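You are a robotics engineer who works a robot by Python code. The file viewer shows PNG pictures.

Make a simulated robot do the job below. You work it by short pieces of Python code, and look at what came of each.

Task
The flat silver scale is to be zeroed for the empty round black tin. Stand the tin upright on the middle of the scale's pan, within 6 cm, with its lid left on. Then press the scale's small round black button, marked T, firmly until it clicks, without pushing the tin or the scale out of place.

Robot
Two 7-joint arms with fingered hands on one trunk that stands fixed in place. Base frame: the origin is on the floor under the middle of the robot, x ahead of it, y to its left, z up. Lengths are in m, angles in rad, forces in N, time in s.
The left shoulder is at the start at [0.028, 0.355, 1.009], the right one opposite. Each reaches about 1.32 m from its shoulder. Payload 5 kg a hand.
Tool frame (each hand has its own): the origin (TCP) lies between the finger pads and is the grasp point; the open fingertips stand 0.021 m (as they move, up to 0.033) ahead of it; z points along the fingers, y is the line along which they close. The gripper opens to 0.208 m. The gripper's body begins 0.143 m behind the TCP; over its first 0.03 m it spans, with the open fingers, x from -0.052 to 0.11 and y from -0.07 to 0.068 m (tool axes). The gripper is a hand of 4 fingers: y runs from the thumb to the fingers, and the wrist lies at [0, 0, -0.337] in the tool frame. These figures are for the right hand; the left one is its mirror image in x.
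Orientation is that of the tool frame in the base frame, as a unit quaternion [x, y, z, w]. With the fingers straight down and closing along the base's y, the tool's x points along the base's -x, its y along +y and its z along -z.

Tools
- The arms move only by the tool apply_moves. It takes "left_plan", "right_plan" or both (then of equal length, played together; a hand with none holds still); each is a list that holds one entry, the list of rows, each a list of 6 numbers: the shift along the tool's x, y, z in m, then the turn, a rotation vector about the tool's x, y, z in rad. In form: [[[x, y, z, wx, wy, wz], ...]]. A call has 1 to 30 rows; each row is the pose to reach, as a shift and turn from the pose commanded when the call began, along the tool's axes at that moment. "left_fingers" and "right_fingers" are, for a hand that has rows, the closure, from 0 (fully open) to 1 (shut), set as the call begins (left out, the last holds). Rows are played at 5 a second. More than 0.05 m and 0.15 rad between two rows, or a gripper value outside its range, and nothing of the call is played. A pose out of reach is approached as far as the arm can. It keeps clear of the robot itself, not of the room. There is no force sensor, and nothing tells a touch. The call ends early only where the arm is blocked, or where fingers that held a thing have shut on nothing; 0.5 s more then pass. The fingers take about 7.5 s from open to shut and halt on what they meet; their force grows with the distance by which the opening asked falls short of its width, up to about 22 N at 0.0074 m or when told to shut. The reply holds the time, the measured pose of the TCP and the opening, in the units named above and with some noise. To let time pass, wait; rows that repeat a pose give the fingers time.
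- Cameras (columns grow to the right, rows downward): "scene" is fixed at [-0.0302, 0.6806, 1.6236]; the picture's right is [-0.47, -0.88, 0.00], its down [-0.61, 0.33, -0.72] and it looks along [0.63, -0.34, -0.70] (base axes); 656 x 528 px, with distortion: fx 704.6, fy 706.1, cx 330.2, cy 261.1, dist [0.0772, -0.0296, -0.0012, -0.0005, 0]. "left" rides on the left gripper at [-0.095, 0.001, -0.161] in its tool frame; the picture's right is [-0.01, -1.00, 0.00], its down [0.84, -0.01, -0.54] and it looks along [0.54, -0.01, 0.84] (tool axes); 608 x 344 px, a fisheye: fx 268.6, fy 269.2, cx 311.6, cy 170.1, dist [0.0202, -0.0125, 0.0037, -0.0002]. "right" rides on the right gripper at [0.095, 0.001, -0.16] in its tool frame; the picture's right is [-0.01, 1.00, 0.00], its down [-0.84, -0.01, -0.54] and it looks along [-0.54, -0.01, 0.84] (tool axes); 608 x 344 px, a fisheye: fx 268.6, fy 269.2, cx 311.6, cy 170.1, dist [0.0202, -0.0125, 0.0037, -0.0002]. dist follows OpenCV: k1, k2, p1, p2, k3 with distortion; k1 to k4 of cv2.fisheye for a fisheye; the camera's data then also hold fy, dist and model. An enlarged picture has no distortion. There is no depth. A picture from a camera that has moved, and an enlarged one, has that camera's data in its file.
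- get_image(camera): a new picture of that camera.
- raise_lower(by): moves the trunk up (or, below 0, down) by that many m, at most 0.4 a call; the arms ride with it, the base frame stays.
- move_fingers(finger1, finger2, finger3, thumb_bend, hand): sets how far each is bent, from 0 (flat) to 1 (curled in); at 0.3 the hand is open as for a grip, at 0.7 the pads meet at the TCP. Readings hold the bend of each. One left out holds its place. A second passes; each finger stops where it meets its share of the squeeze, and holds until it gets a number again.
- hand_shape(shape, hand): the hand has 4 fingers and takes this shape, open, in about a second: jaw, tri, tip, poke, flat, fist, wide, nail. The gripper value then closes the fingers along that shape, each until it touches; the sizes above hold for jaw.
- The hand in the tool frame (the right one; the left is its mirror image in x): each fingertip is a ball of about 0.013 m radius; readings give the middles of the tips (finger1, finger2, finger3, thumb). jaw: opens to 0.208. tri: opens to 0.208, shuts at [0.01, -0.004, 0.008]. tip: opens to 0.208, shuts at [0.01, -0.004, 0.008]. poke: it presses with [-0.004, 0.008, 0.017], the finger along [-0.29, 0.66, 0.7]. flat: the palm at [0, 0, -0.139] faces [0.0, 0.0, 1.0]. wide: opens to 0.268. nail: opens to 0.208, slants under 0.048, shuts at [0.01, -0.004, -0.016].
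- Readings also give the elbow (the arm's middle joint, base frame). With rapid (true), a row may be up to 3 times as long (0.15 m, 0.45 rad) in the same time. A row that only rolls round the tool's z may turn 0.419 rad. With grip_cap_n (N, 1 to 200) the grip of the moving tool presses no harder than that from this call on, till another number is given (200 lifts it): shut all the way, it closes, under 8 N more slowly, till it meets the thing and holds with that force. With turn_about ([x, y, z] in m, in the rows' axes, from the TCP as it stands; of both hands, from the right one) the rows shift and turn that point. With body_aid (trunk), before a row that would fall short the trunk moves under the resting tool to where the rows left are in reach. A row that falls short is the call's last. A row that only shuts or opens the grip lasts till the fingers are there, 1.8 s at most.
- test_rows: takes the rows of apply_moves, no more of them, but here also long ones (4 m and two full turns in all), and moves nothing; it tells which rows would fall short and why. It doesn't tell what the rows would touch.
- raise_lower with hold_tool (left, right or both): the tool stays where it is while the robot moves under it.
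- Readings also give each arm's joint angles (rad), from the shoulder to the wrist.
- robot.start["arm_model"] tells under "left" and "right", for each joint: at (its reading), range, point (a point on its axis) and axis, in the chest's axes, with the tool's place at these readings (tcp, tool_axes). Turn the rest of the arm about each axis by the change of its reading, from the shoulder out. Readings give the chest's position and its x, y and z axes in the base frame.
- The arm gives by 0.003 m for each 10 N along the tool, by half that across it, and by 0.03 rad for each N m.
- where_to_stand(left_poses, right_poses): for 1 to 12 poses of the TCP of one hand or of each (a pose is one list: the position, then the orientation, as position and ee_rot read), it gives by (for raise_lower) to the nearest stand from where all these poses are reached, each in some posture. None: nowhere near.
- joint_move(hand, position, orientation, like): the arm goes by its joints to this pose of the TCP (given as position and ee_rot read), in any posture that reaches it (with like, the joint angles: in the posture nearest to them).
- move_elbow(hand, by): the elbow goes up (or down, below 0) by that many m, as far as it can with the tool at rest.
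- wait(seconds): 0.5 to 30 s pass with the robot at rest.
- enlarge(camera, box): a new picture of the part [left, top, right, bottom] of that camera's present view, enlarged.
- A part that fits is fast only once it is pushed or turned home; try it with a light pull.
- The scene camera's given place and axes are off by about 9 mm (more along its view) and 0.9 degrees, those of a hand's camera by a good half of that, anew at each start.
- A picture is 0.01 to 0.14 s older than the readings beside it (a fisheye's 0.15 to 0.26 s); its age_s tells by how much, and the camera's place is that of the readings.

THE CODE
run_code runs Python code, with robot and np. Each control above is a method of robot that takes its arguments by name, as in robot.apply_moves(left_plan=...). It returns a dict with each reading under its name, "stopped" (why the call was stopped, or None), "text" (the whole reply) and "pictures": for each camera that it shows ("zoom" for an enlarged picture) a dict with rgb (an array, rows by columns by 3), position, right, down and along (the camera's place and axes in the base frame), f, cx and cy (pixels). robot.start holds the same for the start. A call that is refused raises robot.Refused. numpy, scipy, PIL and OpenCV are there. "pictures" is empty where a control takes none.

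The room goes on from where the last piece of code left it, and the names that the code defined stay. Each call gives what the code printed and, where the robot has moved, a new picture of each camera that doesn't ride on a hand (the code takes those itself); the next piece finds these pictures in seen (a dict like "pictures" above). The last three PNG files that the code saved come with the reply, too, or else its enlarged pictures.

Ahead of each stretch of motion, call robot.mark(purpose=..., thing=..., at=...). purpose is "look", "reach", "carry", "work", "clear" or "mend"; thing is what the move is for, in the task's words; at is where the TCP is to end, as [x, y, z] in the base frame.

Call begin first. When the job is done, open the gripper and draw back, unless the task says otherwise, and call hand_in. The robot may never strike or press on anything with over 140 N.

Request:
begin()

```text
The code runs in /workdir/runs/start0.
time_s: 0.0
left_position: [0.3471, 0.8133, 1.0822]
left_ee_rot: [-0.33, 0.944, 0.0, 0.0]
left_finger_gap: 0.208
left_shape: jaw
left_bend: [0.3, 0.3, 0.3, 0.3]
left_fingertips: [[-0.0287, 0.1164, 0.0083], [0.0289, 0.1167, 0.0079], [0.0296, -0.1166, 0.008], [-0.0286, -0.1166, 0.0077]]
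left_joint angles: [0.618, 2.161, -0.236, 1.728, -0.998, 1.876, -0.895]
left_elbow: [-0.0929, 0.7832, 1.2563]
right_position: [0.5488, 0.1575, 1.0448]
right_ee_rot: [-0.33, 0.944, 0.0, 0.0]
right_finger_gap: 0.2079
right_shape: jaw
right_bend: [0.3, 0.3, 0.3, 0.3]
right_fingertips: [[0.0293, 0.1162, 0.009], [-0.029, 0.1157, 0.0095], [-0.0285, -0.1163, 0.0097], [0.029, -0.1168, 0.0078]]
right_joint angles: [2.414, -0.07, -1.826, 1.318, -0.712, 1.536, 2.161]
right_elbow: [0.383, -0.2849, 1.372]
trunk travel left (down, up): [-0.387, 0.234]
chest position: [0.0084, -0.0003, 1.0089]
chest axes: [[0.9995, 0.0, -0.0309], [0.0, 1.0, 0.0], [0.0309, 0.0, 0.9995]]
at 0 s; pictures: scene
```

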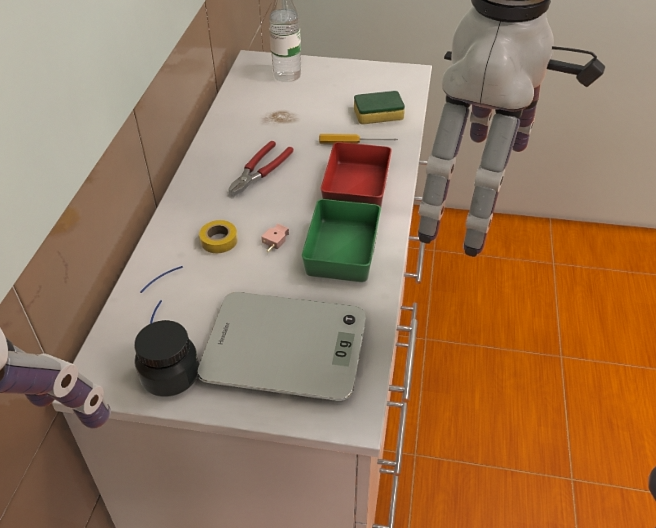

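```python
import numpy as np, cv2
from PIL import Image
print(robot.start.keys())
for k,v in robot.start.items():
    if k not in('pictures','text'): print(k,v)
P0=robot.start['pictures']['scene']
print({k:v for k,v in P0.items() if k!='rgb'})
def save(p,name,s=1):
    im=Image.fromarray(p['rgb'])
    if s!=1: im=im.resize((im.width*s,im.height*s),Image.LANCZOS)
    im.save(name)
L0=robot.get_image(camera='left')['pictures']['left']
R0=robot.get_image(camera='right')['pictures']['right']
print({k:v for k,v in L0.items() if k!='rgb'})
print({k:v for k,v in R0.items() if k!='rgb'})
Z0=robot.enlarge(camera='scene',box=[110,260,390,430])['pictures']['zoom']
print({k:v for k,v in Z0.items() if k!='rgb'})
save(L0,'l0.png',2);save(R0,'r0.png',2);save(Z0,'z0.png')
```

```text
dict_keys(['stopped', 'text', 'time_s', 'left_position', 'left_ee_rot', 'left_finger_gap', 'left_shape', 'left_bend', 'left_fingertips', 'left_joint angles', 'left_elbow', 'right_position', 'right_ee_rot', 'right_finger_gap', 'right_shape', 'right_bend', 'right_fingertips', 'right_joint angles', 'right_elbow', 'trunk travel left (down, up)', 'chest position', 'chest axes', 'pictures', 'arm_model'])
stopped None
time_s 0.0
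left_position [0.3471, 0.8133, 1.0822]
left_ee_rot [-0.33, 0.944, 0.0, 0.0]
left_finger_gap 0.208
left_shape jaw
left_bend [0.3, 0.3, 0.3, 0.3]
left_fingertips [[-0.0287, 0.1164, 0.0083], [0.0289, 0.1167, 0.0079], [0.0296, -0.1166, 0.008], [-0.0286, -0.1166, 0.0077]]
left_joint angles [0.618, 2.161, -0.236, 1.728, -0.998, 1.876, -0.895]
left_elbow [-0.0929, 0.7832, 1.2563]
right_position [0.5488, 0.1575, 1.0448]
right_ee_rot [-0.33, 0.944, 0.0, 0.0]
right_finger_gap 0.2079
right_shape jaw
right_bend [0.3, 0.3, 0.3, 0.3]
right_fingertips [[0.0293, 0.1162, 0.009], [-0.029, 0.1157, 0.0095], [-0.0285, -0.1163, 0.0097], [0.029, -0.1168, 0.0078]]
right_joint angles [2.414, -0.07, -1.826, 1.318, -0.712, 1.536, 2.161]
right_elbow [0.383, -0.2849, 1.372]
trunk travel left (down, up) [-0.387, 0.234]
chest position [0.0084, -0.0003, 1.0089]
chest axes [[0.9995, 0.0, -0.0309], [0.0, 1.0, 0.0], [0.0309, 0.0, 0.9995]]
arm_model {'left': {'at': [0.61854, 2.16124, -0.2351, 1.72857, -0.99798, 1.87623, -0.89535], 'range': [[-1.15192, 2.96706], [-0.40143, 2.56563], [-2.56563, 2.56563], [0.03491, 2.51327], [-2.86234, 2.86234], [-2.00713, 2.00713], [-3.00197, 3.00197]], 'point': [[0.02, 0.2686, 0.0], [0.02, 0.3553, 0.0], [-0.0293, 0.4823, 0.0693], [-0.1109, 0.7835, 0.2462], [0.0247, 0.8144, 0.3149], [0.3266, 0.8136, 0.4204], [0.3283, 0.8136, 0.3655]], 'axis': [[0.0, -1.0, 0.0], [0.8147, 0.0, 0.5799], [0.3228, -0.8307, -0.4535], [0.2786, 0.5414, -0.7933], [-0.944, 0.0024, -0.3299], [0.0025, 1.0, 0.0001], [-0.0309, 0.0, 0.9995]], 'slides': [False, False, False, False, False, False, False], 'tcp': [0.337, 0.8136, 0.0834], 'tool_axes': [[-0.7816, -0.6233, -0.0241], [-0.623, 0.782, -0.0192], [0.0309, 0.0, -0.9995]]}, 'right': {'at': [2.41431, -0.07051, -1.82631, 1.31737, -0.71175, 1.53572, 2.15984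], 'range': [[-1.15192, 2.96706], [-0.40143, 2.56563], [-2.56563, 2.56563], [0.03491, 2.51327], [-2.86234, 2.86234], [-2.00713, 2.00713], [-3.00197, 3.00197]], 'point': [[0.02, -0.2686, 0.0], [0.02, -0.3553, 0.0], [0.1214, -0.3445, 0.1139], [0.3633, -0.2835, 0.3716], [0.4318, -0.1467, 0.3966], [0.5294, 0.1578, 0.3886], [0.5312, 0.1578, 0.3336]], 'axis': [[0.0, -1.0, 0.0], [0.747, 0.0, -0.6649], [0.6632, 0.0704, 0.7451], [-0.7345, 0.2522, 0.63], [0.3052, 0.9519, -0.0252], [-0.9521, 0.3045, -0.0299], [0.0315, 0.0004, -0.9995]], 'slides': [False, False, False, False, False, False, False], 'tcp': [0.5401, 0.1579, 0.0516], 'tool_axes': [[-0.782, -0.6228, -0.0249], [-0.6225, 0.7824, -0.0193], [0.0315, 0.0004, -0.9995]]}}
{'position': array([-0.0302,  0.6806,  1.6236]), 'right': array([-0.474 , -0.8805,  0.    ]), 'down': array([-0.614 ,  0.3305, -0.7167]), 'along': array([ 0.6311, -0.3397, -0.6973]), 'f': 704.6, 'cx': 330.2, 'cy': 261.1, 'fy': 706.1, 'dist': array([ 0.0772, -0.0296, -0.0012, -0.0005,  0.    ]), 'model': 'radial', 'age_s': 0.074}
{'position': array([0.4196, 0.8728, 1.2441]), 'right': array([ 6.343e-01, -7.730e-01,  4.000e-04]), 'down': array([-0.6517, -0.5344,  0.5382]), 'along': array([-0.4158, -0.3416, -0.8429]), 'f': 268.6, 'cx': 311.6, 'cy': 170.1, 'fy': 269.2, 'dist': array([ 0.0202, -0.0125,  0.0037, -0.0002]), 'model': 'fisheye', 'age_s': 0.234}
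{'position': array([0.4745, 0.1001, 1.2055]), 'right': array([-0.611 ,  0.7917, -0.0018]), 'down': array([0.6665, 0.5157, 0.5382]), 'along': array([ 0.4271,  0.3277, -0.8428]), 'f': 268.6, 'cx': 311.6, 'cy': 170.1, 'fy': 269.2, 'dist': array([ 0.0202, -0.0125,  0.0037, -0.0002]), 'model': 'fisheye', 'age_s': 0.228}
{'position': array([-0.0302,  0.6806,  1.6236]), 'right': array([-0.474 , -0.8805,  0.    ]), 'down': array([-0.614 ,  0.3305, -0.7167]), 'along': array([ 0.6311, -0.3397, -0.6973]), 'f': 1661.1, 'cx': 515.0, 'cy': 66.9, 'age_s': 0.074}
at 0 s; pictures: l0.png, r0.png, z0.png
```

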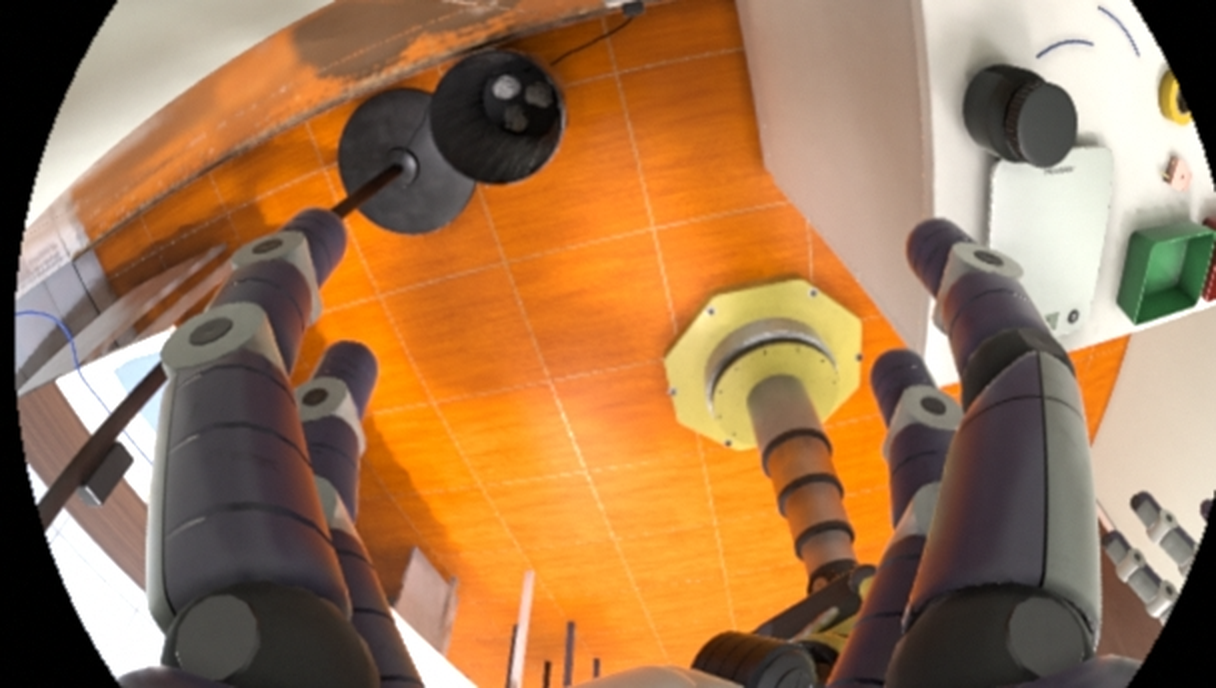

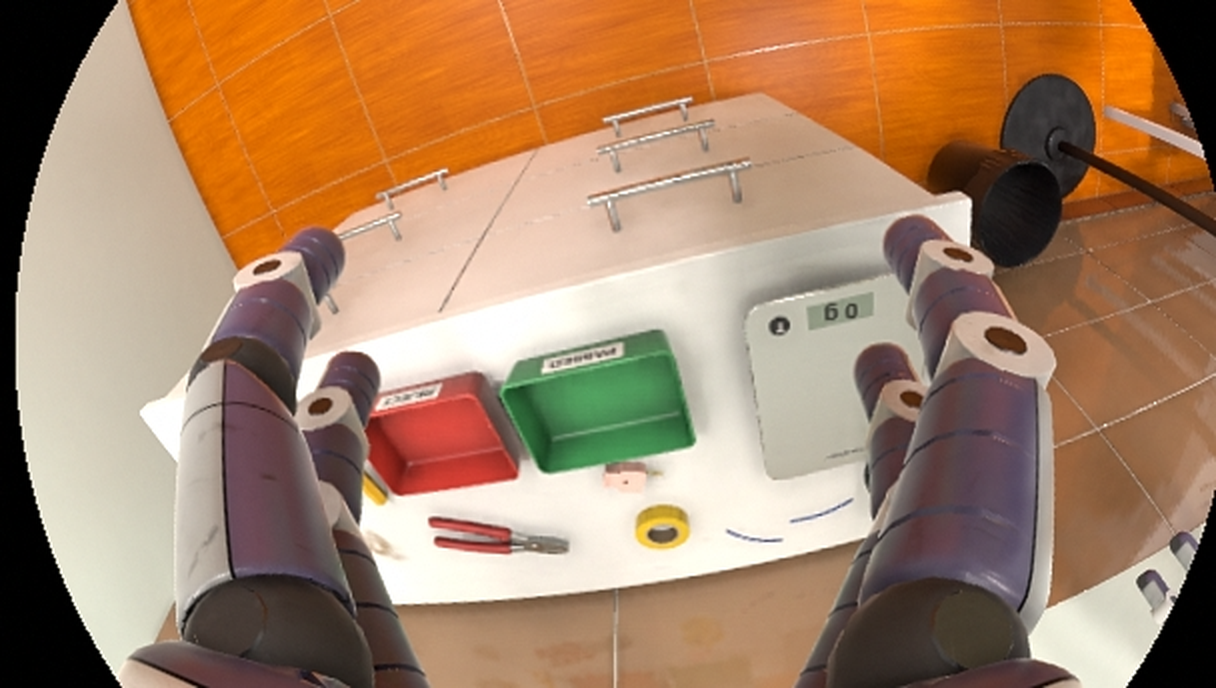

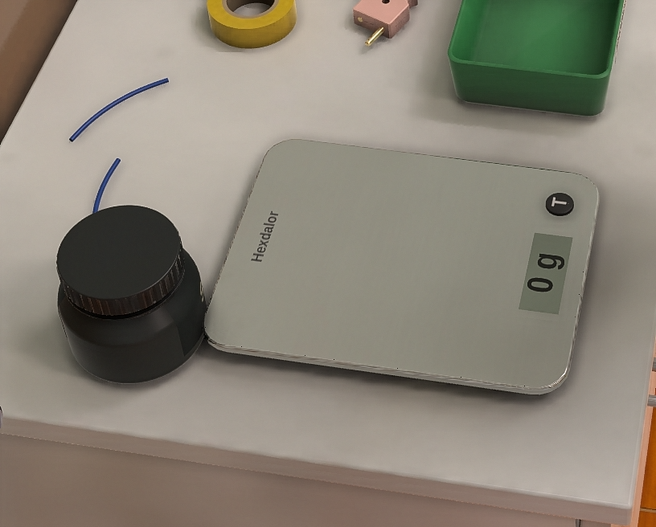

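```python
ZL=robot.enlarge(camera='left',box=[460,10,608,180])['pictures']['zoom']
ZR=robot.enlarge(camera='right',box=[290,120,470,290])['pictures']['zoom']
ZT=robot.enlarge(camera='scene',box=[120,305,230,405])['pictures']['zoom']
for z,n in((ZL,'zl.png'),(ZR,'zr.png'),(ZT,'zt.png')):
    print(z['rgb'].shape,{k:v for k,v in z.items() if k!='rgb'}); save(z,n,2)
```

```text
(608, 608, 3) {'position': array([0.4196, 0.8728, 1.2441]), 'right': array([ 6.343e-01, -7.730e-01,  4.000e-04]), 'down': array([-0.6517, -0.5344,  0.5382]), 'along': array([-0.4158, -0.3416, -0.8429]), 'f': 275.3, 'cx': 17.5, 'cy': 590.2, 'age_s': 0.234}
(608, 608, 3) {'position': array([0.4745, 0.1001, 1.2055]), 'right': array([-0.611 ,  0.7917, -0.0018]), 'down': array([0.6665, 0.5157, 0.5382]), 'along': array([ 0.4271,  0.3277, -0.8428]), 'f': 755.1, 'cx': 64.9, 'cy': 179.1, 'age_s': 0.228}
(527, 656, 3) {'position': array([-0.0302,  0.6806,  1.6236]), 'right': array([-0.474 , -0.8805,  0.    ]), 'down': array([-0.614 ,  0.3305, -0.7167]), 'along': array([ 0.6311, -0.3397, -0.6973]), 'f': 3736.5, 'cx': 1145.9, 'cy': -231.2, 'age_s': 0.074}
at 0 s; pictures: zl.png, zr.png, zt.png
```

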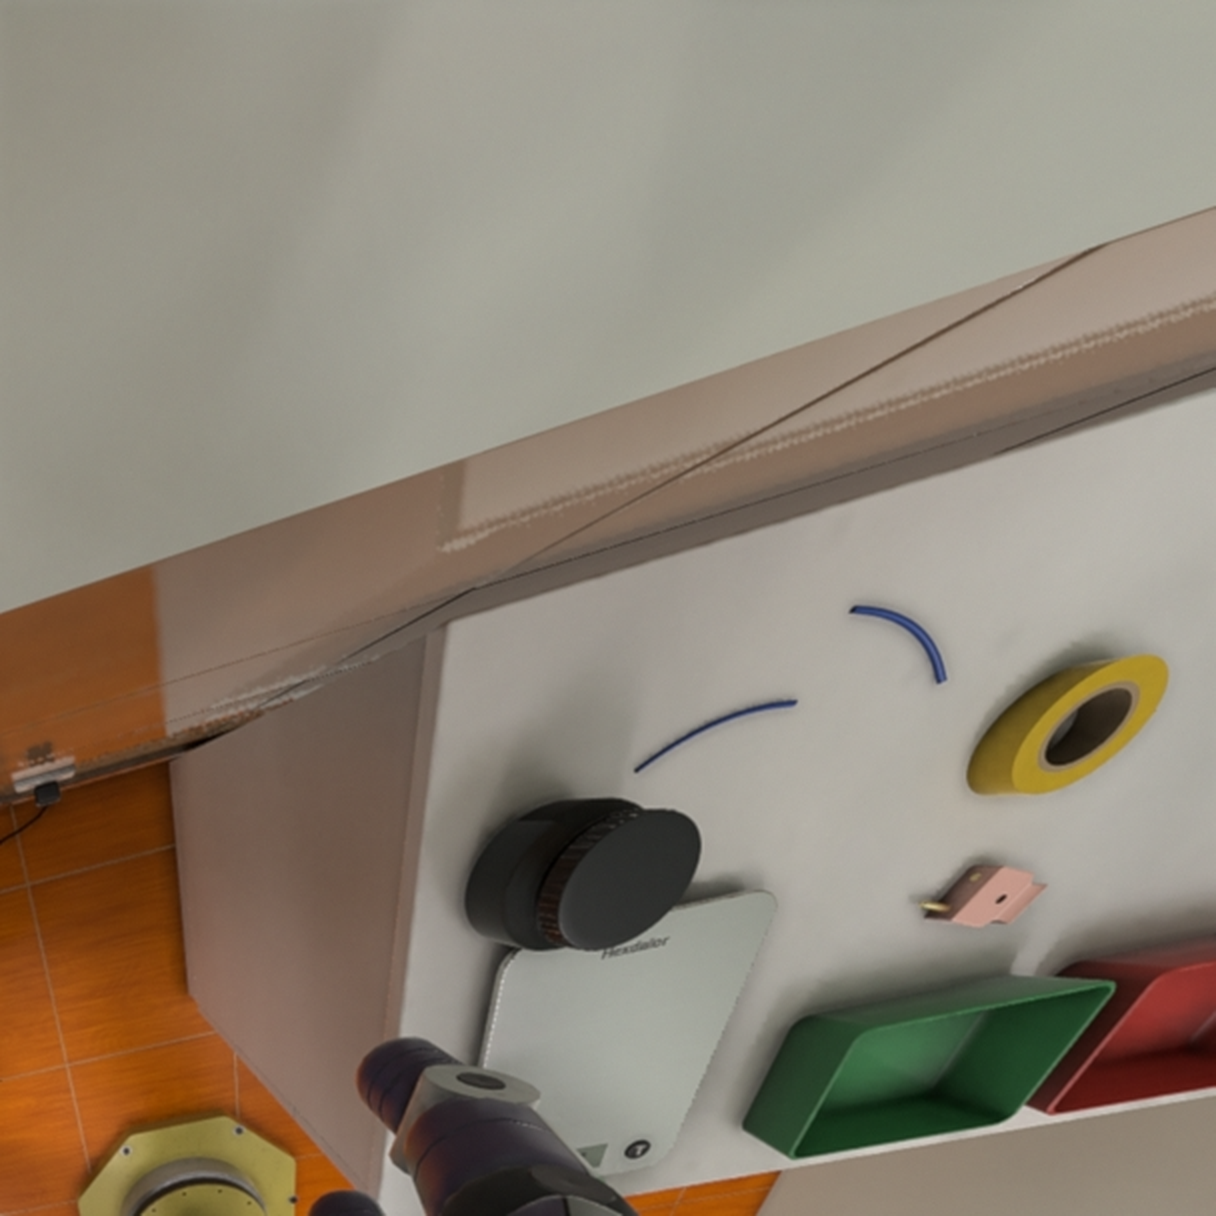

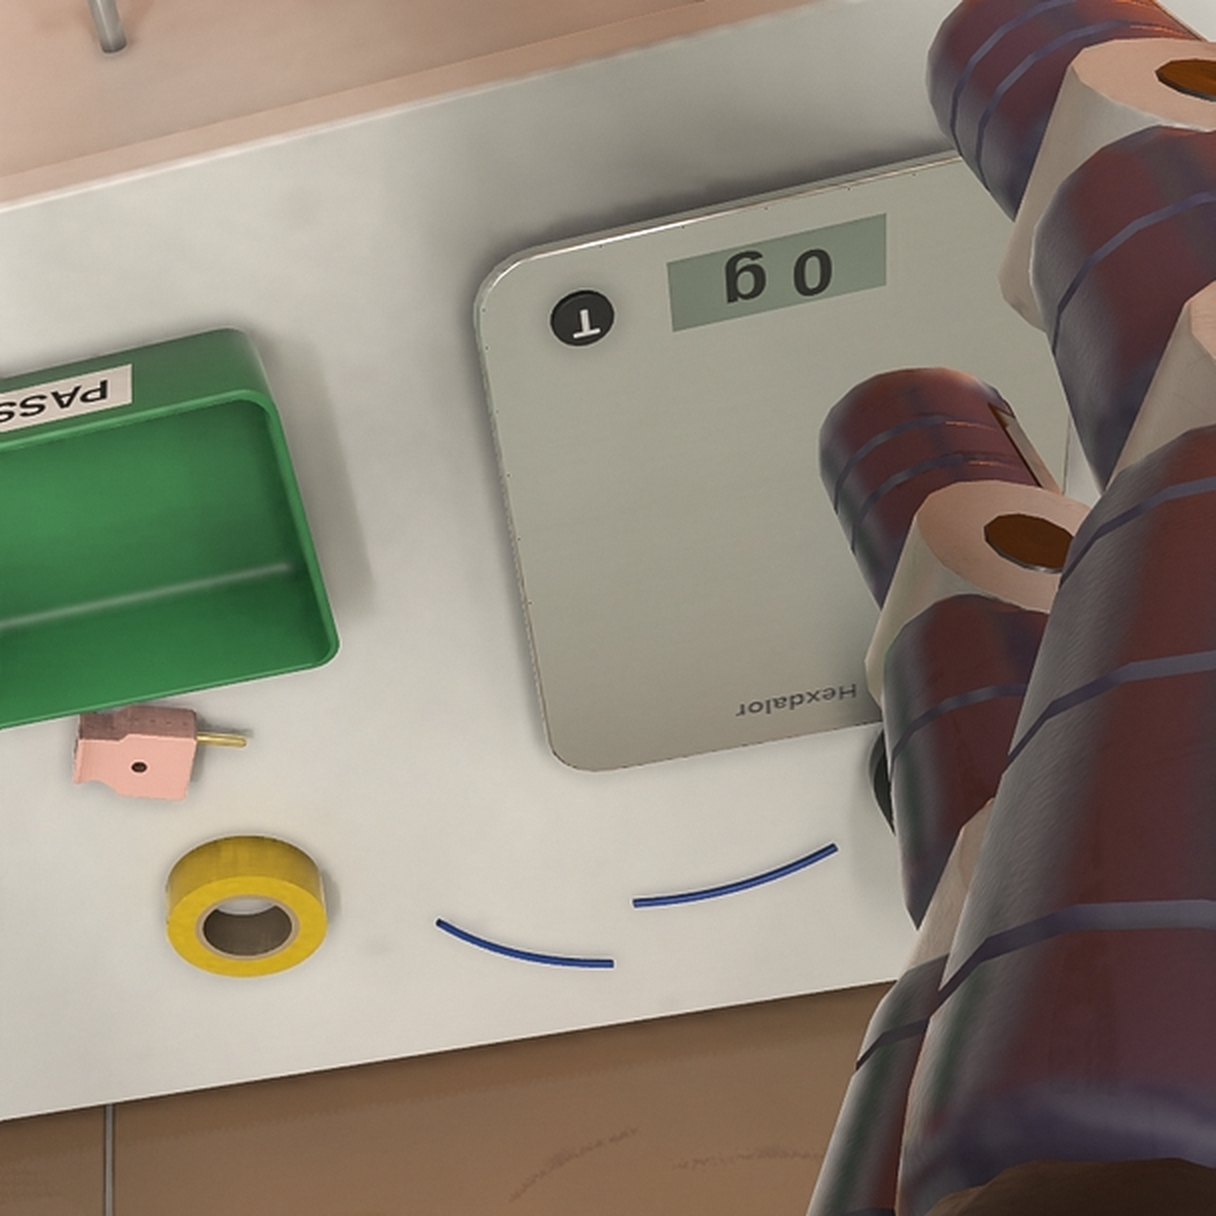

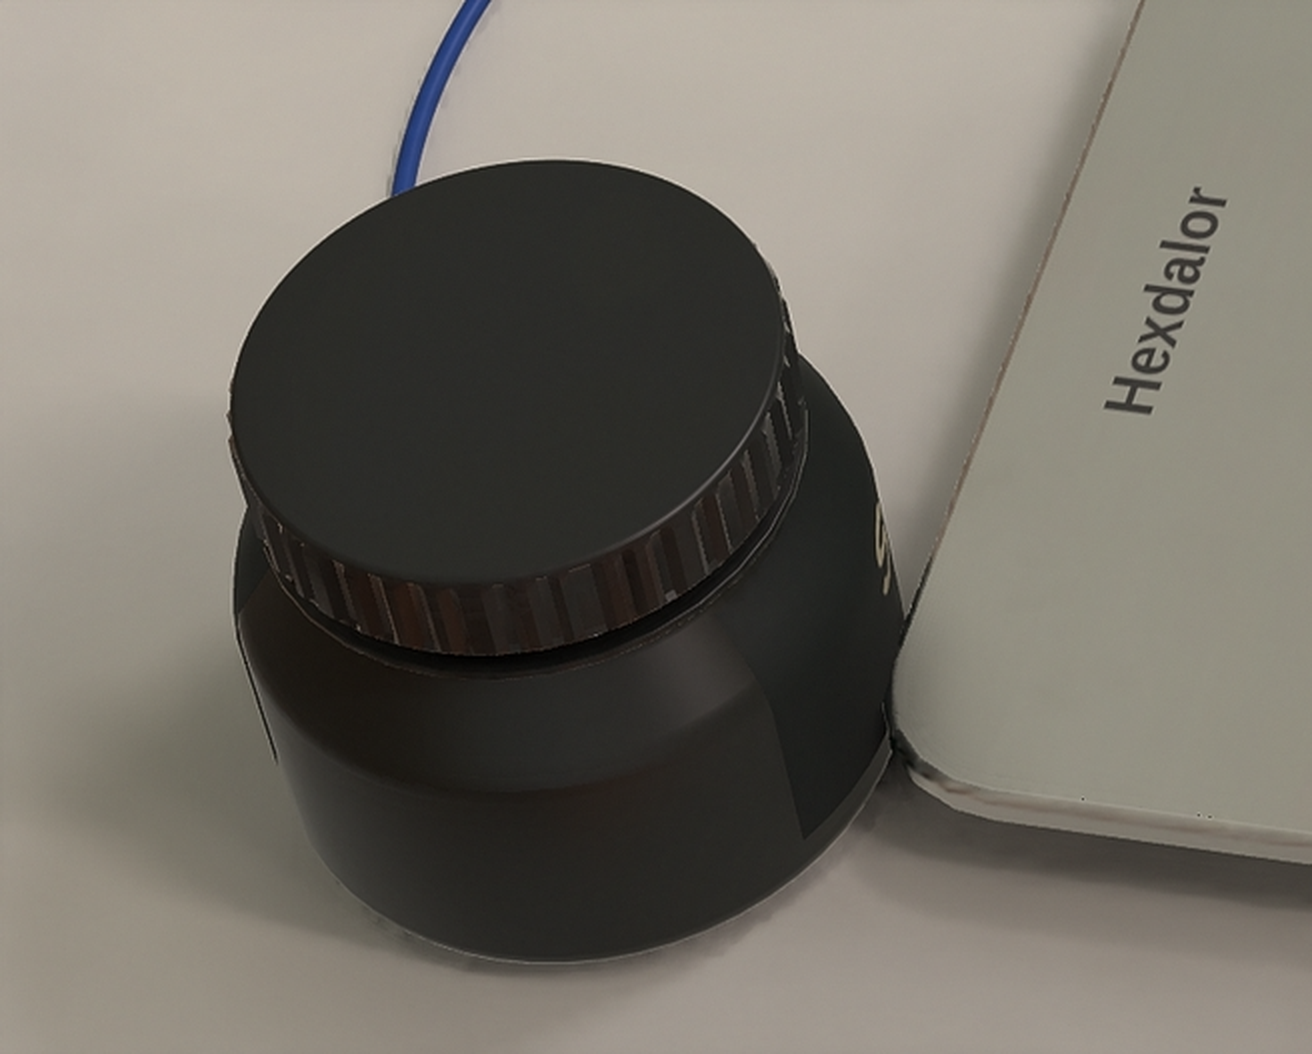

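```python
from scipy.spatial.transform import Rotation as Rot
from scipy.optimize import least_squares
def camR(p):
    M=np.array([p['right'],p['down'],p['along']]).T
    u,s,vt=np.linalg.svd(M); return u@vt
def ray_cam(p,uv):
    u,v=uv
    fy=p.get('fy',p['f'])
    K=np.array([[p['f'],0,p['cx']],[0,fy,p['cy']],[0,0,1]])
    pt=np.array([[[u,v]]],float)
    m=p.get('model')
    if m=='fisheye': x=cv2.fisheye.undistortPoints(pt,K,np.array(p['dist'],float))[0,0]
    elif m=='radial': x=cv2.undistortPoints(pt,K,np.array(p['dist'],float))[0,0]
    else: x=[(u-p['cx'])/p['f'],(v-p['cy'])/fy]
    d=np.array([x[0],x[1],1.]); return d/np.linalg.norm(d)
def ray(p,uv,c=None):
    R=camR(p); o=np.array(p['position'])
    if c is not None:
        o=o+R@c[:3]; R=R@Rot.from_rotvec(c[3:]).as_matrix()
    return o,R@ray_cam(p,uv)
def proj(p,X,c=None):
    R=camR(p); o=np.array(p['position'])
    if c is not None:
        o=o+R@c[:3]; R=R@Rot.from_rotvec(c[3:]).as_matrix()
    x=(np.atleast_2d(X)-o)@R
    fy=p.get('fy',p['f'])
    K=np.array([[p['f'],0,p['cx']],[0,fy,p['cy']],[0,0,1]])
    m=p.get('model')
    if m=='fisheye': r=cv2.fisheye.projectPoints(x[None].astype(float),np.zeros(3),np.zeros(3),K,np.array(p['dist'],float))[0][0]
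    elif m=='radial': r=cv2.projectPoints(x.astype(float),np.zeros(3),np.zeros(3),K,np.array(p['dist'],float))[0][:,0]
    else: r=np.c_[x[:,0]/x[:,2]*p['f']+p['cx'],x[:,1]/x[:,2]*fy+p['cy']]
    return r
def tri(rays):
    A=np.zeros((3,3));b=np.zeros(3)
    for o,d in rays:
        M=np.eye(3)-np.outer(d,d);A+=M;b+=M@o
    X=np.linalg.solve(A,b)
    return X,[np.linalg.norm(np.cross(X-o,d)) for o,d in rays]
def onz(r,z):
    o,d=r; return o+d*(z-o[2])/d[2]
h=lambda u,v:((u+.5)/2-.5,(v+.5)/2-.5)
feat={
'button':[('s',Z0,(559.5,203)),('l',ZL,h(638,1149)),('r',ZR,h(582,319))],
'wA1':[('s',Z0,(168,80)),('l',ZL,h(942,682)),('r',ZR,h(438,922))],
'wA2':[('s',Z0,(71,140)),('l',ZL,h(852,610)),('r',ZR,h(613,964))],
'wB1':[('s',Z0,(119,159)),('l',ZL,h(797,703)),('r',ZR,h(634,903))],
'wB2':[('l',ZL,h(636,771)),('r',ZR,h(836,847))],
'plug':[('s',Z0,(385,1)),('l',ZL,h(1001,899)),('r',ZR,h(139,767))],
'H':[('s',ZT,h(1132,397)),('l',ZL,h(607,953)),('r',ZR,h(850,691))],
'r':[('s',ZT,h(1210,197)),('l',ZL,h(666,941)),('r',ZR,h(741,710))],
'lid':[('s',ZT,h(506,370)),('l',ZL,h(629,880))],
'tape':[('s',P0,(217,231)),('l',ZL,h(1089,726)),('r',ZR,h(247,928))],
}
np.set_printoptions(precision=4,suppress=True)
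for k,v in feat.items():
    X,e=tri([ray(p,uv) for _,p,uv in v]); print(k,X,np.round(e,4))
def bundle(feat,extra=None):
    names=list(feat); X0=np.array([tri([ray(p,uv) for _,p,uv in feat[k]])[0] for k in names])
    rc={k:[(c,p,ray_cam(p,uv)) for c,p,uv in feat[k]] for k in names}
    def f(x):
        C={'s':x[0:6],'l':x[6:12],'r':x[12:18]}; X=dict(zip(names,x[18:].reshape(-1,3)))
        r=[C['s'][:3]/np.array([.005,.005,.008]),C['s'][3:]/.009,C['l'][:3]/.003,C['l'][3:]/.005,C['r'][:3]/.003,C['r'][3:]/.005]
        for k in names:
            for c,p,dc in rc[k]:
                R=camR(p);o=p['position']+R@C[c][:3];d=R@Rot.from_rotvec(C[c][3:]).apply(dc)
                v=X[k]-o; v/=np.linalg.norm(v)
                r.append(np.cross(v,d)/(0.0007 if c=='s' else 0.0015))
        if extra: r.append(extra(X))
        return np.concatenate(r)
    s=least_squares(f,np.r_[np.zeros(18),X0.ravel()],x_scale=0.01)
    x=s.x; print('cost',s.cost)
    return {'s':x[0:6],'l':x[6:12],'r':x[12:18]},dict(zip(names,x[18:].reshape(-1,3)))
ex=lambda X:np.array([X['wA1'][2]-X['wA2'][2],X['wA1'][2]-X['wB1'][2],X['wA1'][2]-X['wB2'][2],X['H'][2]-X['r'][2],(X['button'][2]-X['H'][2]-0.002)/2])/0.0007
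C,X=bundle(feat,ex)
print(C)
for k in X: print(k,X[k])
```

```text
button [0.5669 0.3327 0.8371] [0.0057 0.0007 0.0056]
wA1 [0.8065 0.5086 0.8177] [0.0054 0.0042 0.002 ]
wA2 [0.7831 0.5851 0.8165] [0.0051 0.004  0.0019]
wB1 [0.7511 0.5621 0.8172] [0.0049 0.0039 0.0019]
wB2 [0.6817 0.6021 0.8165] [0.0002 0.0002]
plug [0.7943 0.3484 0.8335] [0.0062 0.004  0.0029]
H [0.6164 0.5156 0.8337] [0.0042 0.0015 0.0034]
r [0.6447 0.4928 0.8342] [0.0046 0.0019 0.0034]
lid [0.6177 0.5917 0.8808] [0.0013 0.0013]
tape [0.8387 0.4339 0.8367] [0.0053 0.0045 0.0022]
cost 6.8661241604652785
{'s': array([-0.0025, -0.0024,  0.002 , -0.0004, -0.0102, -0.0057]), 'l': array([ 0.001 , -0.0034,  0.0016,  0.0004,  0.0004, -0.005 ]), 'r': array([ 0.0013, -0.0012, -0.0041, -0.0034,  0.0003,  0.001 ])}
button [0.5705 0.3399 0.8359]
wA1 [0.8096 0.5171 0.8172]
wA2 [0.7851 0.5935 0.8171]
wB1 [0.7533 0.5704 0.8173]
wB2 [0.6817 0.6075 0.8171]
plug [0.7997 0.3561 0.831 ]
H [0.6183 0.5237 0.8344]
r [0.647  0.501  0.8345]
lid [0.6145 0.6032 0.89  ]
tape [0.8433 0.4422 0.8352]
at 0 s; pictures: none, as the robot has not moved
```

```python
zt=0.8155
def circ(pts):
    pts=np.array(pts)[:,:2]
    s=least_squares(lambda x:np.linalg.norm(pts-x[:2],axis=1)-x[2],np.r_[pts.mean(0),.04]); return s.x,np.abs(s.fun).max()
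lidS=[(232,410),(260,308),(330,230),(400,190),(480,165),(560,159),(660,180),(740,235),(780,310),(765,410),(700,495),(620,548),(520,580),(420,582),(330,555),(262,495)]
lidL=[(558,910),(570,868),(600,832),(640,811),(680,813),(700,845),(690,882),(660,920),(620,945),(585,948),(565,935)]
for z in (.875,.88,.885,.89,.895,.9):
    print(z,circ([onz(ray(ZT,h(*q),C['s']),z) for q in lidS]),circ([onz(ray(ZL,h(*q),C['l']),z) for q in lidL]))
botS=[(320,865),(360,908),(430,945),(500,960),(570,963),(650,950),(740,918),(820,860),(870,800)]
botL=[(466,905),(475,870),(500,835),(470,925),(490,940)]
for z in (zt,zt+.003):
  print('bot',circ([onz(ray(ZT,h(*q),C['s']),z) for q in botS]),circ([onz(ray(ZL,h(*q),C['l']),z) for q in botL]))
shS=[(240,630),(270,700),(330,755),(420,790),(520,795),(620,775),(700,738),(765,692)]
for z in (.845,.85,.855,.86,.865):
    print('shoulder',z,circ([onz(ray(ZT,h(*q),C['s']),z) for q in shS]))
lbS=[(272,570),(330,622),(400,648),(480,657),(570,645),(660,608),(740,550),(795,470)]
for z in (.865,.87,.875,.88):
    print('lidbot',z,circ([onz(ray(ZT,h(*q),C['s']),z) for q in lbS]))
for q in [(272,137),(602,175),(562,392),(199,343)]:
    print('scale',onz(ray(Z0,q,C['s']),.8345))
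for q in [(241,50),(431,66),(381,452),(53,405)]:
    print('table',onz(ray(P0,q,C['s']),zt))
ZB=robot.enlarge(camera='scene',box=[290,285,400,385])['pictures']['zoom']; save(ZB,'zb.png',2)
```

```text
0.875 (array([0.628 , 0.6013, 0.0352]), np.float64(0.0005334397931486962)) (array([0.6217, 0.5912, 0.0367]), np.float64(0.0016310998586974088))
0.88 (array([0.6236, 0.6019, 0.035 ]), np.float64(0.0005298782436684718)) (array([0.619 , 0.595 , 0.0361]), np.float64(0.0016088092940461998))
0.885 (array([0.6193, 0.6024, 0.0347]), np.float64(0.000526316694095065)) (array([0.6162, 0.5989, 0.0356]), np.float64(0.001586518730144544))
0.89 (array([0.6149, 0.603 , 0.0345]), np.float64(0.000522755144588008)) (array([0.6135, 0.6028, 0.0351]), np.float64(0.0015642281655569856))
0.895 (array([0.6105, 0.6035, 0.0343]), np.float64(0.0005191935950438833)) (array([0.6108, 0.6066, 0.0346]), np.float64(0.0015419376013279598))
0.9 (array([0.6061, 0.604 , 0.034 ]), np.float64(0.0005156320455764057)) (array([0.608 , 0.6105, 0.0341]), np.float64(0.0015196470367744783))
bot (array([0.6178, 0.6023, 0.0416]), np.float64(0.0003375815407788696)) (array([0.6137, 0.5979, 0.0402]), np.float64(0.0004253284852367145))
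bot (array([0.6154, 0.6026, 0.0414]), np.float64(0.00033632874441020394)) (array([0.6123, 0.5999, 0.0399]), np.float64(0.0004223287942358295))
shoulder 0.845 (array([0.622 , 0.6034, 0.0398]), np.float64(0.00015836625001120624))
shoulder 0.85 (array([0.6179, 0.6039, 0.0395]), np.float64(0.00015734963168207577))
shoulder 0.855 (array([0.6137, 0.6044, 0.0392]), np.float64(0.0001563330131237467))
shoulder 0.86 (array([0.6095, 0.6049, 0.039 ]), np.float64(0.00015531639476041442))
shoulder 0.865 (array([0.6054, 0.6054, 0.0387]), np.float64(0.0001542997763076745))
lidbot 0.865 (array([0.6252, 0.6015, 0.0365]), np.float64(0.00019274529500923343))
lidbot 0.87 (array([0.6209, 0.6021, 0.0363]), np.float64(0.00019147537463994752))
lidbot 0.875 (array([0.6166, 0.6026, 0.0361]), np.float64(0.00019020545420404822))
lidbot 0.88 (array([0.6124, 0.6031, 0.0358]), np.float64(0.00018893553379587674))
scale [0.7089 0.4781 0.8345]
scale [0.5794 0.304  0.8345]
scale [0.4464 0.4063 0.8345]
scale [0.5747 0.5769 0.8345]
table [1.4351 0.1547 0.8155]
table [ 1.1643 -0.1979  0.8155]
table [0.3697 0.4031 0.8155]
table [0.6387 0.757  0.8155]
at 0 s; pictures: zb.png
```

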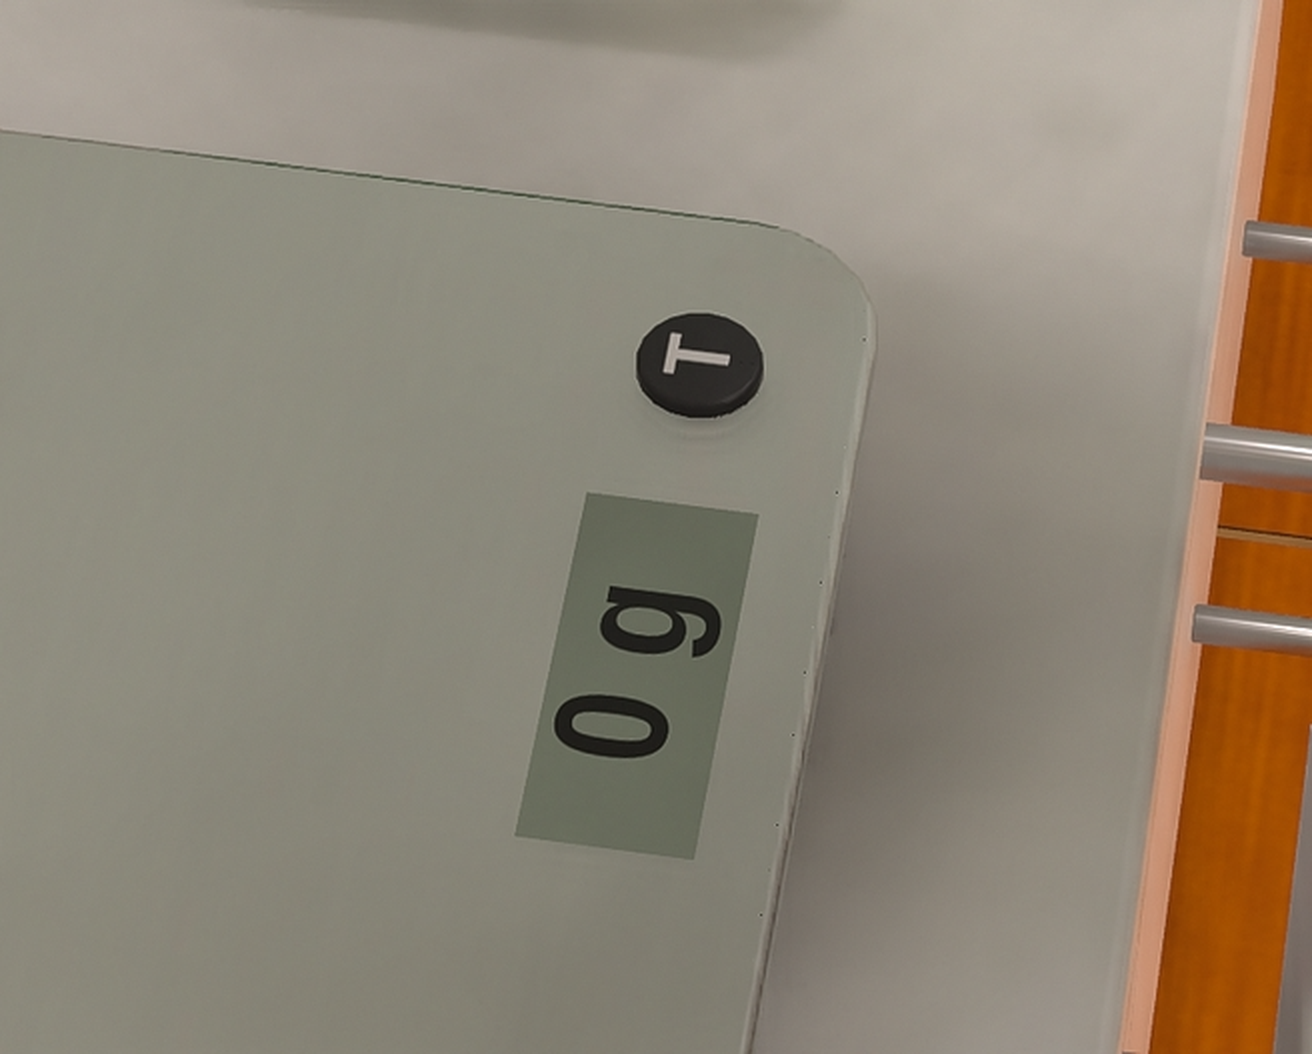

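```python
b=np.array([0.603,0.797,0]);a=np.array([0.797,-0.603,0])
for q in [(0,803),(100,780),(170,762)]:
    p=onz(ray(ZL,h(*q),C['l']),0); print('wall foot',p,p@b)
print('lamp',onz(ray(L0,h(403,165),C['l']),0.02))
cmd={hd:[np.array(robot.start[hd+'_position']),Rot.from_quat(robot.start[hd+'_ee_rot'])] for hd in('left','right')}
def Rdown(deg):
    t=np.radians(deg); x=-np.array([np.cos(t),np.sin(t),0]); z=np.array([0,0,-1.]); return Rot.from_matrix(np.array([x,np.cross(z,x),z]).T)
def bez(P,t):
    P=[np.array(p,float) for p in P]
    while len(P)>1: P=[(1-t)*P[i]+t*P[i+1] for i in range(len(P)-1)]
    return P[0]
def path(hand,ctrl,R1=None,n=10,rend=1.0):
    p0,R0_=cmd[hand]; R1=R0_ if R1 is None else R1
    ts=np.linspace(0,1,400); pts=np.array([bez([p0]+list(ctrl),t) for t in ts])
    s=np.r_[0,np.cumsum(np.linalg.norm(np.diff(pts,axis=0),axis=1))]; L=s[-1]
    rv=(R0_.inv()*R1).as_rotvec(); out=[]
    for i in range(1,n+1):
        u=i/n; e=0.3*u+0.7*(3*u*u-2*u**3)
        p=np.array([np.interp(e*L,s,pts[:,k]) for k in range(3)])
        out.append((p,R0_*Rot.from_rotvec(rv*min(1,e/rend))))
    return out
def rows(hand,poses):
    p0,R0_=cmd[hand]
    return [[float(v) for v in np.r_[R0_.inv().apply(p-p0),(R0_.inv()*R).as_rotvec()]] for p,R in poses]
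def show(r,hand):
    print('t',r['time_s'],'stopped',r['stopped'])
    for k in('position','ee_rot','finger_gap','bend','fingertips','joint angles','elbow'): print(' ',k,r.get(hand+'_'+k))
def go(hand,poses,fingers=None,**kw):
    args={hand+'_plan':[rows(hand,poses)]}
    if fingers is not None: args[hand+'_fingers']=fingers
    r=robot.apply_moves(**args,**kw)
    cmd[hand]=[poses[-1][0].copy(),poses[-1][1]]
    show(r,hand); print('  cmd',cmd[hand][0],cmd[hand][1].as_quat()); return r
tin=np.array([0.615,0.603]); RG=Rdown(53.5)
ps=path('left',[[0.56,0.64,1.06],[*tin,1.03],[*tin,0.965]],RG,n=15)
print(robot.test_rows(left_plan=[rows('left',ps+[(np.array([*tin,0.862]),RG),(np.array([*tin,0.92]),RG),(np.array([.58,.445,0.92]),RG),(np.array([.58,.445,0.88]),RG),(np.array([.58,.445,0.98]),RG)])])['text'])
```

```text
wall foot [0.4103 0.9526 0.    ] 1.0066659882033422
wall foot [0.5542 0.8332 0.    ] 0.9982038677311362
wall foot [0.6536 0.7542 0.    ] 0.9952056672996371
lamp [-0.1333  1.1071  0.02  ]
every row is in reach
left fingertips at the last pose, as now bent (base frame): [[0.503, 0.538, 0.972], [0.469, 0.492, 0.972], [0.657, 0.352, 0.972], [0.692, 0.399, 0.972]]
at 0 s; pictures: scene
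```

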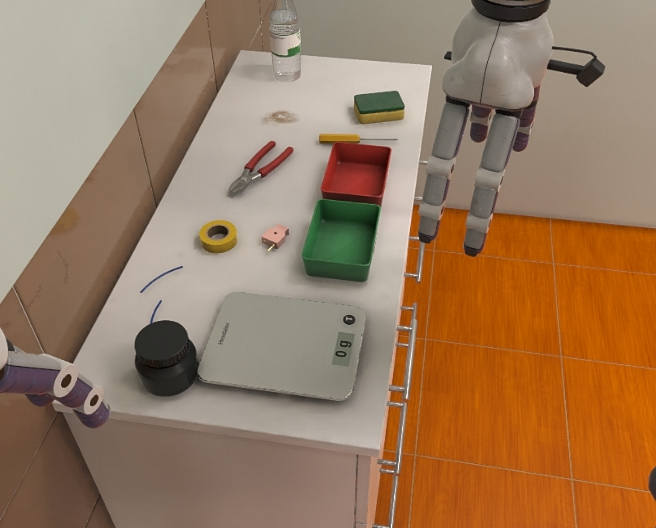

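```python
robot.mark(purpose='reach',thing='round black tin',at=[0.615,0.603,0.862])
r=go('left',ps,fingers=0.42)
L1=robot.get_image(camera='left')['pictures']['left']; save(L1,'l1.png',2)
uv=proj(L1,[*tin,0.86],C['l'])[0]; print(uv)
ZL1=robot.enlarge(camera='left',box=[int(uv[0]-80),int(uv[1]-80),int(uv[0]+80),int(uv[1]+80)])['pictures']['zoom']; save(ZL1,'zl1.png',2)
```

```text
t 3.5 stopped None
  position [0.6157, 0.6013, 0.9665]
  ee_rot [-0.451, 0.893, 0.001, -0.001]
  finger_gap 0.1206
  bend [0.47, 0.47, 0.47, 0.47]
  fingertips [[-0.0286, 0.0738, 0.0087], [0.0294, 0.0721, 0.0088], [0.0296, -0.0724, 0.0092], [-0.0286, -0.073, 0.0091]]
  joint angles [-0.244, 2.342, 0.293, 1.7, -0.843, 1.426, -0.337]
  elbow [0.1624, 0.7132, 1.3473]
  cmd [0.615 0.603 0.965] [-0.4501  0.893   0.      0.    ]
[309.9766 110.6131]
at 4 s; pictures: scene, l1.png, zl1.png
```

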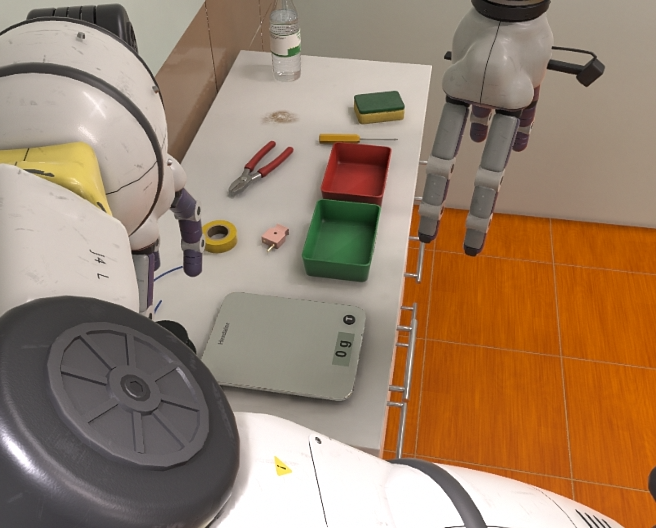

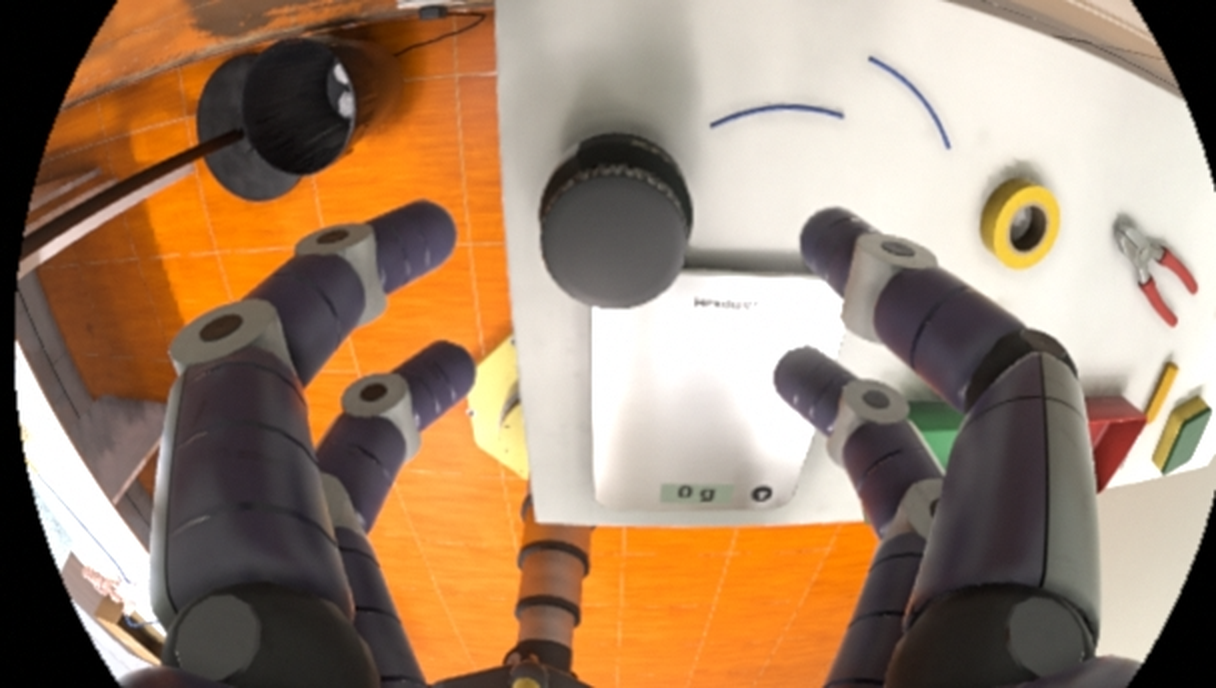

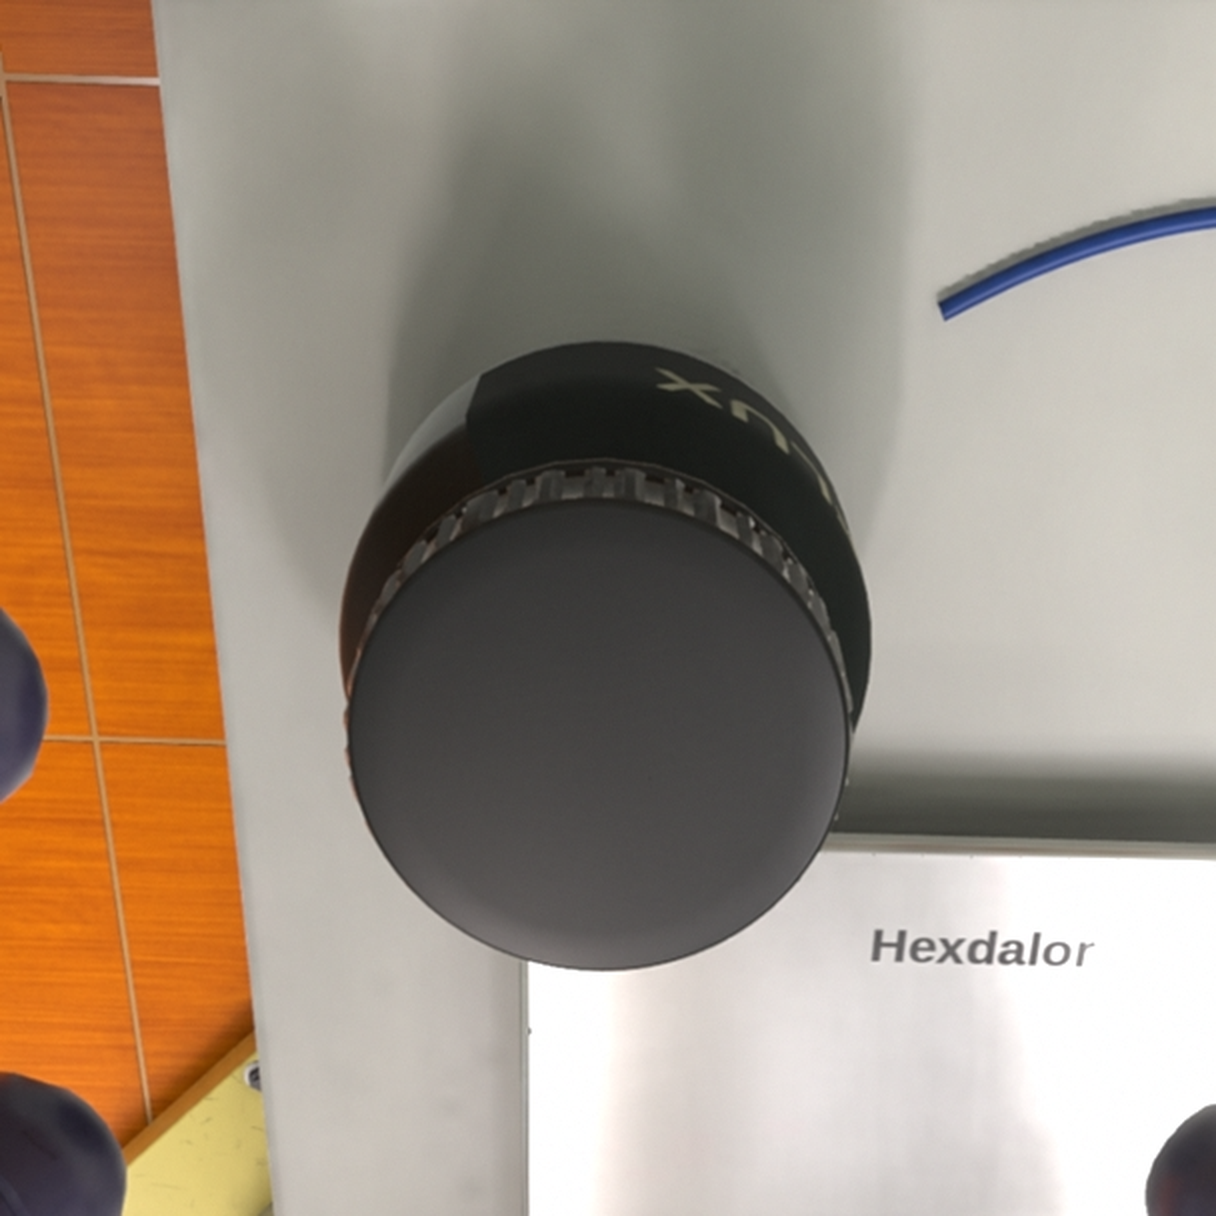

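```python
ZL1b=robot.enlarge(camera='left',box=[310,205,410,275])['pictures']['zoom']; save(ZL1b,'zl1b.png',2)
ZL1c=robot.enlarge(camera='left',box=[345,10,495,110])['pictures']['zoom']; save(ZL1c,'zl1c.png',2)
ZRb=robot.enlarge(camera='right',box=[370,130,445,190])['pictures']['zoom']; save(ZRb,'zrb.png',2)
lid1=[(349,740),(375,630),(440,552),(520,510),(600,498),(690,517),(770,570),(825,650),(848,745),(825,840),(770,908),(690,955),(600,969),(510,953),(430,906),(372,830)]
for z in(.88,.885,.89,.895): print(z,circ([onz(ray(ZL1,h(*q),C['l']),z) for q in lid1]))
b1=[(420,430),(480,375),(540,350),(605,341),(680,352),(750,388),(800,440)]
for z in(zt,zt+.003): print(z,circ([onz(ray(ZL1,h(*q),C['l']),z) for q in b1]))
```

```text
0.88 (array([0.6096, 0.6001, 0.0358]), np.float64(0.0005957551079155202))
0.885 (array([0.6109, 0.6017, 0.0351]), np.float64(0.0005835202423717656))
0.89 (array([0.6122, 0.6033, 0.0344]), np.float64(0.000571285376808929))
0.895 (array([0.6135, 0.605 , 0.0336]), np.float64(0.0005590505112264277))
0.8155 (array([0.6116, 0.6022, 0.041 ]), np.float64(0.00013818759327831331))
0.8185 (array([0.6122, 0.603 , 0.0406]), np.float64(0.00013684146230182048))
at 4 s; pictures: zl1b.png, zl1c.png, zrb.png
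```

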